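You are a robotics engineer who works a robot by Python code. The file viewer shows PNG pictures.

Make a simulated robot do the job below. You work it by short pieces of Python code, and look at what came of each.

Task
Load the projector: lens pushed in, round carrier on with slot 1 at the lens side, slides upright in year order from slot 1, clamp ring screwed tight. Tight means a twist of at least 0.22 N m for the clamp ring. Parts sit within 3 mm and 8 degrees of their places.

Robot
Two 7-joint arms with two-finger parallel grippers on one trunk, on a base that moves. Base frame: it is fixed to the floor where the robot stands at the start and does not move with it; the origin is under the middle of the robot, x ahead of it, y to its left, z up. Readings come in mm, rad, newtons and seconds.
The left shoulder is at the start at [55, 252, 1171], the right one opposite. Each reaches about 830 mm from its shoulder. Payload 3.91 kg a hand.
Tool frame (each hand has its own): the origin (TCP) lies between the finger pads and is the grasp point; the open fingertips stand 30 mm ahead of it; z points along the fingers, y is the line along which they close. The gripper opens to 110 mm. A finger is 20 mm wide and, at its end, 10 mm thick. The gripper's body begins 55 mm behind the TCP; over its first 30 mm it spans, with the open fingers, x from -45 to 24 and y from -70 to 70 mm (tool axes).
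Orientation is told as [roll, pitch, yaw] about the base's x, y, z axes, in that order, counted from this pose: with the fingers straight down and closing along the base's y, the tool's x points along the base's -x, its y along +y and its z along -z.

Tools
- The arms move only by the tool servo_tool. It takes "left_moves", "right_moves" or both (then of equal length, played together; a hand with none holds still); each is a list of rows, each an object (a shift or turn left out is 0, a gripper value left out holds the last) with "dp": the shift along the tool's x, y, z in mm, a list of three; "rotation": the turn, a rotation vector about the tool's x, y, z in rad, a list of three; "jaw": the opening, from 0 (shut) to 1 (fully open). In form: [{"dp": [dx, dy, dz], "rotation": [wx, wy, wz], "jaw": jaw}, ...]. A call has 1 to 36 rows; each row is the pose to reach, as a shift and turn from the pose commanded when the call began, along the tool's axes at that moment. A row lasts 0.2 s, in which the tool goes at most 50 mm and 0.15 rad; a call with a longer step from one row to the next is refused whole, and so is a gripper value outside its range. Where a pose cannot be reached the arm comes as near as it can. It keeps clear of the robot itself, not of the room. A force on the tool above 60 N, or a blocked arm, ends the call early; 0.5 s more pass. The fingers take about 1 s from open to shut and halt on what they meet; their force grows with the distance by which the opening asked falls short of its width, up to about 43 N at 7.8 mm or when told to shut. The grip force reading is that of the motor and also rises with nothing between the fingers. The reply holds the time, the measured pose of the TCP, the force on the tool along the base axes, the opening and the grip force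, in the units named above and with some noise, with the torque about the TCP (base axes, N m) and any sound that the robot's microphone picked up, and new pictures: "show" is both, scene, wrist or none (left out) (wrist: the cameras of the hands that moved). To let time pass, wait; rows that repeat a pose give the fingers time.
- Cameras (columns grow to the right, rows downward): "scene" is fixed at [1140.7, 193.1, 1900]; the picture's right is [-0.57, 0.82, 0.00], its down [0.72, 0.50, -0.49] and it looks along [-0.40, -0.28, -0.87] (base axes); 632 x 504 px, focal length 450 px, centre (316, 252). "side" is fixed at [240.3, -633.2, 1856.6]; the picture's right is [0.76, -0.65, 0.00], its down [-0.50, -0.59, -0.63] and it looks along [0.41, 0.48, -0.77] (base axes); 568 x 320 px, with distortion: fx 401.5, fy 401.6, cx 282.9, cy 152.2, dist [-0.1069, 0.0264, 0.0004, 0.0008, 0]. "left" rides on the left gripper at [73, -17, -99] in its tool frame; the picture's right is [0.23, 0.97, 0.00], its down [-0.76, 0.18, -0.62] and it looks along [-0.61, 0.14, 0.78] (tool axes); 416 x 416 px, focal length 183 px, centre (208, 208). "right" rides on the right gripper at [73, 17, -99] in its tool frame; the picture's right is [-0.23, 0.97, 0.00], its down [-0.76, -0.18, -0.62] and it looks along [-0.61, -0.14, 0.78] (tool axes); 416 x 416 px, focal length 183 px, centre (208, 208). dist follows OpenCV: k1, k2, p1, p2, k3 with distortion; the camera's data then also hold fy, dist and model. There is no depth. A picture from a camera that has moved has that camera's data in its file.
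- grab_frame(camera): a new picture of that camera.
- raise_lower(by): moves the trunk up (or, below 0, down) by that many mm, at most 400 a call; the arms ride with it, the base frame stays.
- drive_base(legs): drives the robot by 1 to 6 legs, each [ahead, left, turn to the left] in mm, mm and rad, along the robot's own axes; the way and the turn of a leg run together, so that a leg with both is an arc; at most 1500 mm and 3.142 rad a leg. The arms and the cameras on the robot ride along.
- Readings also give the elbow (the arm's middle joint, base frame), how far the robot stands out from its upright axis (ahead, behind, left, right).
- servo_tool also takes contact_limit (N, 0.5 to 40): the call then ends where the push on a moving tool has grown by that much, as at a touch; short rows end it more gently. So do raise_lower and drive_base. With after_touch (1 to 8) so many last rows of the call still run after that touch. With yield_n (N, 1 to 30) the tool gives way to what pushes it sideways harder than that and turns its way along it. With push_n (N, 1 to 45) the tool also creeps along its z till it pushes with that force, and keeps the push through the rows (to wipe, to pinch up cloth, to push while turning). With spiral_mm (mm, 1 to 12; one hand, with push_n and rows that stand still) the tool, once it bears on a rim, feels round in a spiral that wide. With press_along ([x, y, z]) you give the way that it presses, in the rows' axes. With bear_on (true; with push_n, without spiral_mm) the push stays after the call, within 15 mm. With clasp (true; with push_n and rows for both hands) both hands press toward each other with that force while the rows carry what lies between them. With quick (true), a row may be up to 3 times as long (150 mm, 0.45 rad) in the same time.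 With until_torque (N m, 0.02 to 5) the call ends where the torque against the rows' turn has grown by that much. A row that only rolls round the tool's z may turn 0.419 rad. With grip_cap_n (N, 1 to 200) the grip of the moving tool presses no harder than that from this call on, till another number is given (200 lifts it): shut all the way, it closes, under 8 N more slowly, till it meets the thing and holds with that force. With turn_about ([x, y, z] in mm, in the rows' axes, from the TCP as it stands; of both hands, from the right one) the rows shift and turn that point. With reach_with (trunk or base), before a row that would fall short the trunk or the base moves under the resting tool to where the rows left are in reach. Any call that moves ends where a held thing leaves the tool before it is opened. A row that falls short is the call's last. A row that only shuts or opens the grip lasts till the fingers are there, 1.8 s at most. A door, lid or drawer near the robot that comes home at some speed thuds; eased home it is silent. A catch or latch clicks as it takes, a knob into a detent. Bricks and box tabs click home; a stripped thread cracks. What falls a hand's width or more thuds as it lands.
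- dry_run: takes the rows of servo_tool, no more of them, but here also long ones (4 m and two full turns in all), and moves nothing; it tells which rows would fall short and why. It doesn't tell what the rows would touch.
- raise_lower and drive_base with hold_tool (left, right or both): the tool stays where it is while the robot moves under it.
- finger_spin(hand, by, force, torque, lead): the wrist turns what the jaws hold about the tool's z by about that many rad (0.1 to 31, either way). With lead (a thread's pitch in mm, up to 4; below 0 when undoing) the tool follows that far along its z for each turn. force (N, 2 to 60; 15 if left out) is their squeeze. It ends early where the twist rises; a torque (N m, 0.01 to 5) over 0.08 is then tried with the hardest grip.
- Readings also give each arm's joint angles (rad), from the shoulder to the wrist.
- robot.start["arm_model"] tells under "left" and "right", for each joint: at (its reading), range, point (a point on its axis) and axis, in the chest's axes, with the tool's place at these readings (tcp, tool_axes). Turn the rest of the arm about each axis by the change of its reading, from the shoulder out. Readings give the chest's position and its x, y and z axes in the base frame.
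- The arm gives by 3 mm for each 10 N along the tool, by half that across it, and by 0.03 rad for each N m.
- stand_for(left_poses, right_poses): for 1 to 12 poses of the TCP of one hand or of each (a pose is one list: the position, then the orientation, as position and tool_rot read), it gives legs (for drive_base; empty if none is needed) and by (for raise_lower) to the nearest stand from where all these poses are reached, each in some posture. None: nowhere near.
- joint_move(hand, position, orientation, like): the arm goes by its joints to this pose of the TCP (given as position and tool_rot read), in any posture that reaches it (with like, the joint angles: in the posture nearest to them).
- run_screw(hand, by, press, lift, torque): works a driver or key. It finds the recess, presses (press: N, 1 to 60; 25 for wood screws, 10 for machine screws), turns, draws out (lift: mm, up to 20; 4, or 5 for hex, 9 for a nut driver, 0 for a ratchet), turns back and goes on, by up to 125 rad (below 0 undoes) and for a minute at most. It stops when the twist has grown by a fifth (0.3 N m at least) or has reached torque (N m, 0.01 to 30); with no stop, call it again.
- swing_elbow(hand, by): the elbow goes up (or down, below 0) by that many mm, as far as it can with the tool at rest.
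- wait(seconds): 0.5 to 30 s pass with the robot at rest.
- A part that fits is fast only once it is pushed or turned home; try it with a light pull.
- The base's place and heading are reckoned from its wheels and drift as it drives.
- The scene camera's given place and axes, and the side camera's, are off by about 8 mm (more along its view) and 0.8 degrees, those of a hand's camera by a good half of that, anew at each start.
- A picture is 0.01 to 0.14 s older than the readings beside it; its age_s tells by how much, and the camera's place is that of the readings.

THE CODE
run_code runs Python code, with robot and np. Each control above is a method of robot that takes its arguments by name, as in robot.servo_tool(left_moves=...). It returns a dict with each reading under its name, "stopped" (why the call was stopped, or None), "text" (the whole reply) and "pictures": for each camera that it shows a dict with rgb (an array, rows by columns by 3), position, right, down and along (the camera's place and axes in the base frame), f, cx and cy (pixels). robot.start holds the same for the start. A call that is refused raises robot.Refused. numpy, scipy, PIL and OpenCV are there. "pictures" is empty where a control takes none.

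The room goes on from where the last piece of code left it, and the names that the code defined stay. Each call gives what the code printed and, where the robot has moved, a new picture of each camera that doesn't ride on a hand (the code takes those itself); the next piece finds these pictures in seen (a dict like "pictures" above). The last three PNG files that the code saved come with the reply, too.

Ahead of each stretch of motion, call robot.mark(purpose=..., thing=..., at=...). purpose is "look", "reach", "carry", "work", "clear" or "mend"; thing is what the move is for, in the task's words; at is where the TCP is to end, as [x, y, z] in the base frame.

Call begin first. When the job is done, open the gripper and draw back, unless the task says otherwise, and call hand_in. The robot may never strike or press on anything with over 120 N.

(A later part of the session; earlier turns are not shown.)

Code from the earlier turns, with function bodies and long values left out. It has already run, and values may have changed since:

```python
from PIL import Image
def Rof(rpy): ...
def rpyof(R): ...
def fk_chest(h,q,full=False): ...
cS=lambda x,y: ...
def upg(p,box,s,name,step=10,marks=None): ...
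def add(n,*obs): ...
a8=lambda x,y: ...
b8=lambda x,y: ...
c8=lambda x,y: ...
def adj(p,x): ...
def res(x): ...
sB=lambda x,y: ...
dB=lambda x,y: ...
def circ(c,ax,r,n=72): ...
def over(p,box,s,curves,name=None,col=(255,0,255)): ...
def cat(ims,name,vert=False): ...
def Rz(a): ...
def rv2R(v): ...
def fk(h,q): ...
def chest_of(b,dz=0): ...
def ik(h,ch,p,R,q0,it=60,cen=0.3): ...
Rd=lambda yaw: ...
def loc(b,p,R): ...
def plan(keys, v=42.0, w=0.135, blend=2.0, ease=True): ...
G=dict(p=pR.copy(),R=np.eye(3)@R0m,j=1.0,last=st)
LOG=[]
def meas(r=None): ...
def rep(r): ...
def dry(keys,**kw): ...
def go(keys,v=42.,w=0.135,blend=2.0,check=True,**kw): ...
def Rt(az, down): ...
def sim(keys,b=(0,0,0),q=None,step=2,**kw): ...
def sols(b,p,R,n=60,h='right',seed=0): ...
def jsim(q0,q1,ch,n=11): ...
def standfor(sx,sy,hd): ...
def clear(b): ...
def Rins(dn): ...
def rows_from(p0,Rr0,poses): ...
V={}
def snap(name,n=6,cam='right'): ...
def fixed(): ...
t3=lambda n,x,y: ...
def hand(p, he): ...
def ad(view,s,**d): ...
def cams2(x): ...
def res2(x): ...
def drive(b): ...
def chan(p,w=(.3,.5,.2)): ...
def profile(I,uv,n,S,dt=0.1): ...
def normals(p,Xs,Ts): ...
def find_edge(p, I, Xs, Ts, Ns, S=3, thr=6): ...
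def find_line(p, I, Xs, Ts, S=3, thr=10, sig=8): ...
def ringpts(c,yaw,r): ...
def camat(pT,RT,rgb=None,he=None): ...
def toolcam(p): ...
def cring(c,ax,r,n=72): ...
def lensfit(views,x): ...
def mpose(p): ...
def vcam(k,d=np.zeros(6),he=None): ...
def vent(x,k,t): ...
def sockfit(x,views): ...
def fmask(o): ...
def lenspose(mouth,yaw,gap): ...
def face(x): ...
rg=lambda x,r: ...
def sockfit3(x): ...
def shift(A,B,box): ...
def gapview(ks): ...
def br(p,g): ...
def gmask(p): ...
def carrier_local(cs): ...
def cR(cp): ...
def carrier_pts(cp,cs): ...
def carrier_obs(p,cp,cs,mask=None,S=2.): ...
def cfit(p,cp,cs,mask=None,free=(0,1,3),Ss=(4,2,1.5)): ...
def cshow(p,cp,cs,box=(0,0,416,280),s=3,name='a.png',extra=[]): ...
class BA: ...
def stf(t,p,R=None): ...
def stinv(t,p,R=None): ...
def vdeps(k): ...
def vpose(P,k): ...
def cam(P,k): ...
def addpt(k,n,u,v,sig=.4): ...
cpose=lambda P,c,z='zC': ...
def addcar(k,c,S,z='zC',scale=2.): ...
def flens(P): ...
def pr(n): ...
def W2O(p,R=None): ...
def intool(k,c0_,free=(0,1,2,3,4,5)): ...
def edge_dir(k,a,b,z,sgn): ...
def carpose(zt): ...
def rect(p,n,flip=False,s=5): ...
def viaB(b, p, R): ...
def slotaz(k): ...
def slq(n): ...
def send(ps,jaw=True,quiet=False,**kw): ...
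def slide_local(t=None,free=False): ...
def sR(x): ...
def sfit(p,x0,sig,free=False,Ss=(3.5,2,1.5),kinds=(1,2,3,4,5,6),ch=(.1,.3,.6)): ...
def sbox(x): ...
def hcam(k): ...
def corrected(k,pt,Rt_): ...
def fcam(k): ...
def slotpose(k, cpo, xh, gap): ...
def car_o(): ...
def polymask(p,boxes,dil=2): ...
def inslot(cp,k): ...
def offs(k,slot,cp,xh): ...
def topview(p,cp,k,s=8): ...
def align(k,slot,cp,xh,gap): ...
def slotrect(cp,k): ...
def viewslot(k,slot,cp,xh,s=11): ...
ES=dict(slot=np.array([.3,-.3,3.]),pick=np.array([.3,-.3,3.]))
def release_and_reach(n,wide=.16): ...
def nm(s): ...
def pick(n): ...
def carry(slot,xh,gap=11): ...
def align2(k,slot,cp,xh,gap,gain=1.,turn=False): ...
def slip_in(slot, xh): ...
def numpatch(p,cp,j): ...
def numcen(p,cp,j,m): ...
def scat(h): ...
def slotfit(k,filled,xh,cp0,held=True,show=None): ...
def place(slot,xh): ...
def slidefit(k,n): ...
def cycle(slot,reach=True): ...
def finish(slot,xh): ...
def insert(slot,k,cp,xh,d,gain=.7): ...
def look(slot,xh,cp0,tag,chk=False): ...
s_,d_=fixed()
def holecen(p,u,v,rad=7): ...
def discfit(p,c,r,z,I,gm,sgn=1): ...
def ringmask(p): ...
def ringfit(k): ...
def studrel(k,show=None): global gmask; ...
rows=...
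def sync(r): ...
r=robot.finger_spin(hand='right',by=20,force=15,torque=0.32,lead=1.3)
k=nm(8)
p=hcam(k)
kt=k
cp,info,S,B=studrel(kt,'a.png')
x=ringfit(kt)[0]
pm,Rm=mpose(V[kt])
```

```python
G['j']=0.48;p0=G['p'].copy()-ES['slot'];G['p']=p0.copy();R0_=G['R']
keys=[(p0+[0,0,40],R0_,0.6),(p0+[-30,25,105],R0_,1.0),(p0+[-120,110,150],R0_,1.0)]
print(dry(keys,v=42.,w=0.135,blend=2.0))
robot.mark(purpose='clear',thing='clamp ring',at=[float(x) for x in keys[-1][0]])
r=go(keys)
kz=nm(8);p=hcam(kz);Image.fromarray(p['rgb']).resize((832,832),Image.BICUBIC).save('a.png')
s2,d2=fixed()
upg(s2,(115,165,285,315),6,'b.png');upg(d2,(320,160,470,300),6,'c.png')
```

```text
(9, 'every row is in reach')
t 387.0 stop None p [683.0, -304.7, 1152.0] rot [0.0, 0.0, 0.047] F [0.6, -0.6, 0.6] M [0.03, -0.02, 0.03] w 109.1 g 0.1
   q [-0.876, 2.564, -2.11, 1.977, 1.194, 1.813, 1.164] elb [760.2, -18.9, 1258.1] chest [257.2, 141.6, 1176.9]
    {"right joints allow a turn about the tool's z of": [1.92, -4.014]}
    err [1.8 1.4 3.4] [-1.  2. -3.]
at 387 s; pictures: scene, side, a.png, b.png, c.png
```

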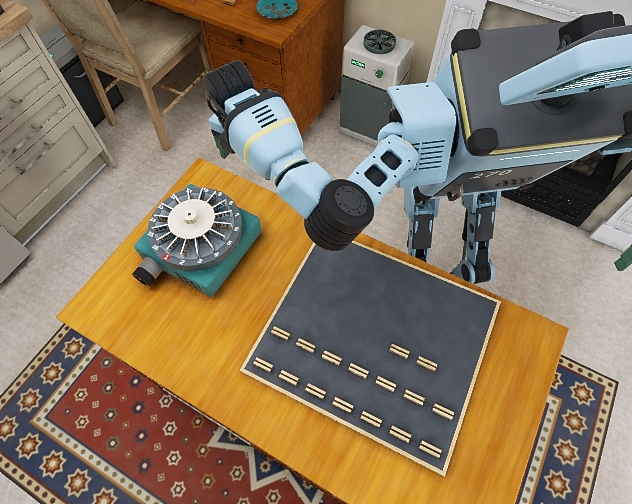

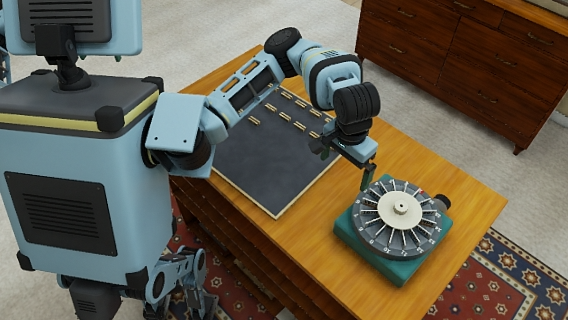

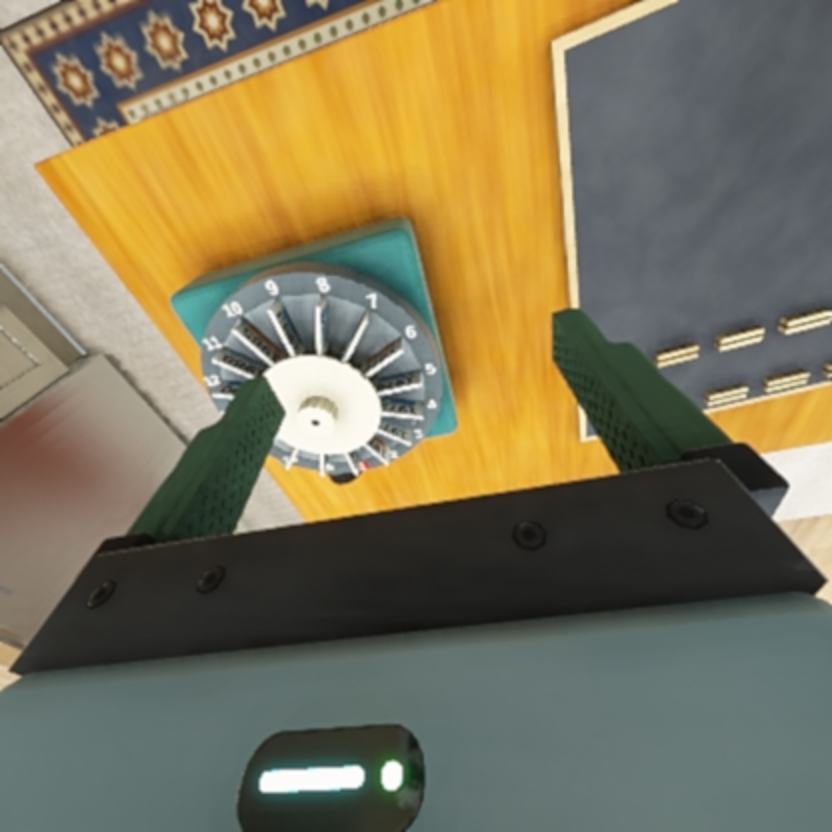

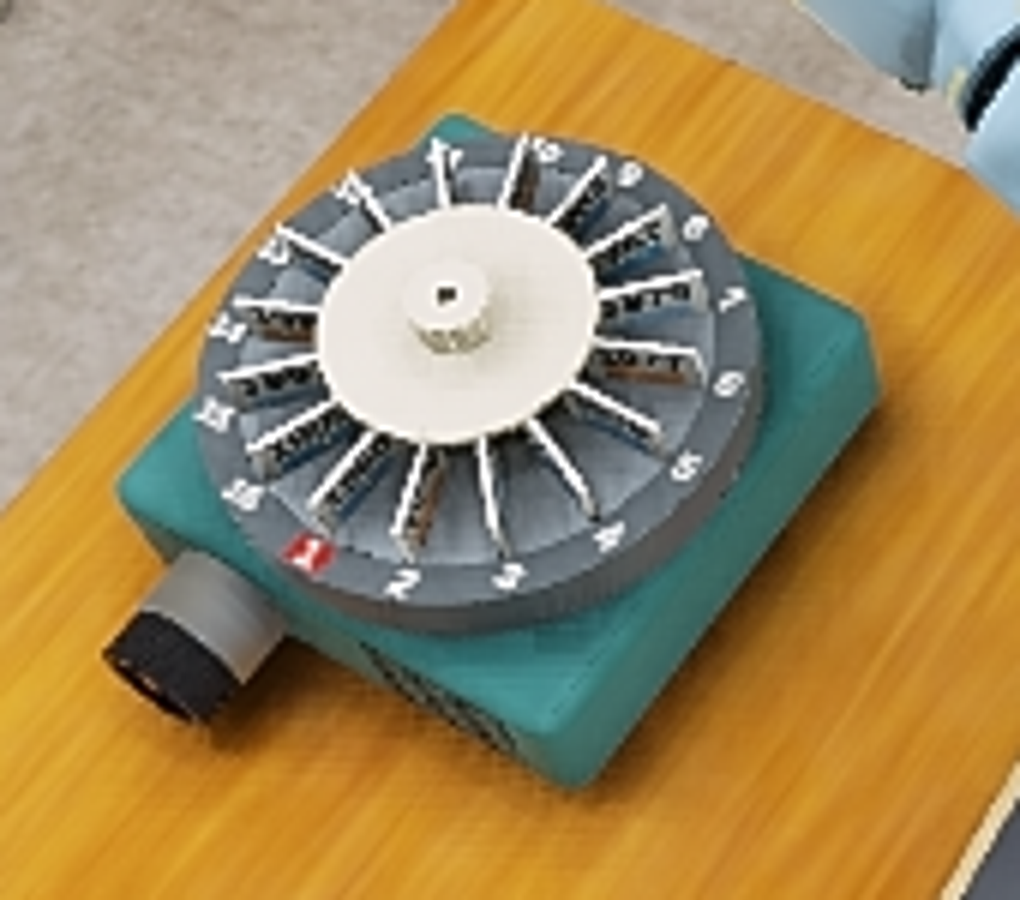

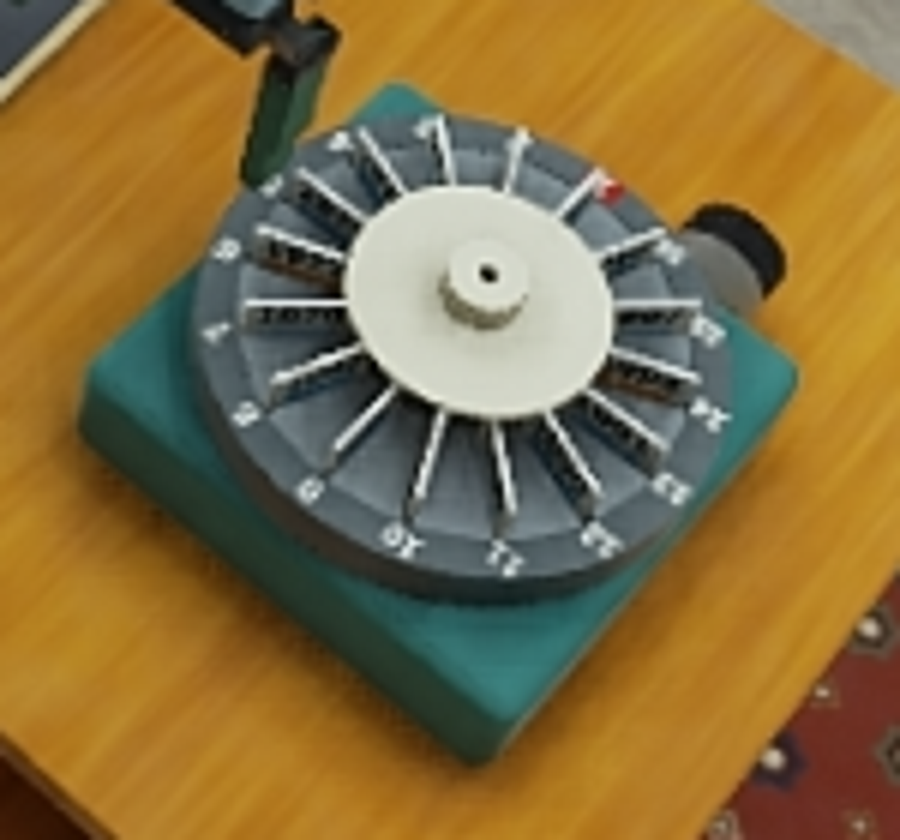

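```python
print('lens',shift(s_,s2,(128,255,165,290)),'body',shift(s_,s2,(190,268,235,300)),'side lens',shift(d_,d2,(432,190,456,214)))
cat([upg(s_,(125,245,180,295),9,None),upg(s2,(125,245,180,295),9,None)],'a.png')
```

```text
lens [-0.022  0.014] body [ 0.059 -0.04 ] side lens [-0.019  0.001]
at 387 s; pictures: a.png
```

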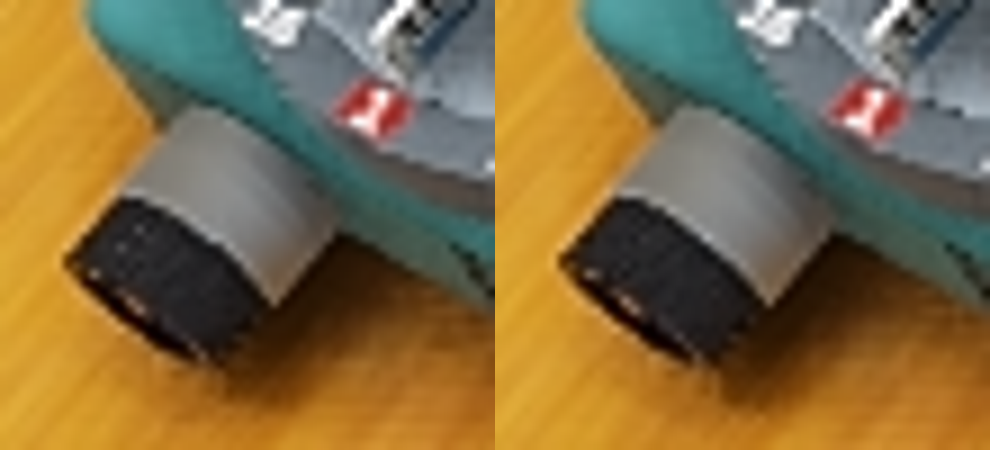

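Request:
hand_in()

```text
Handed in.
```

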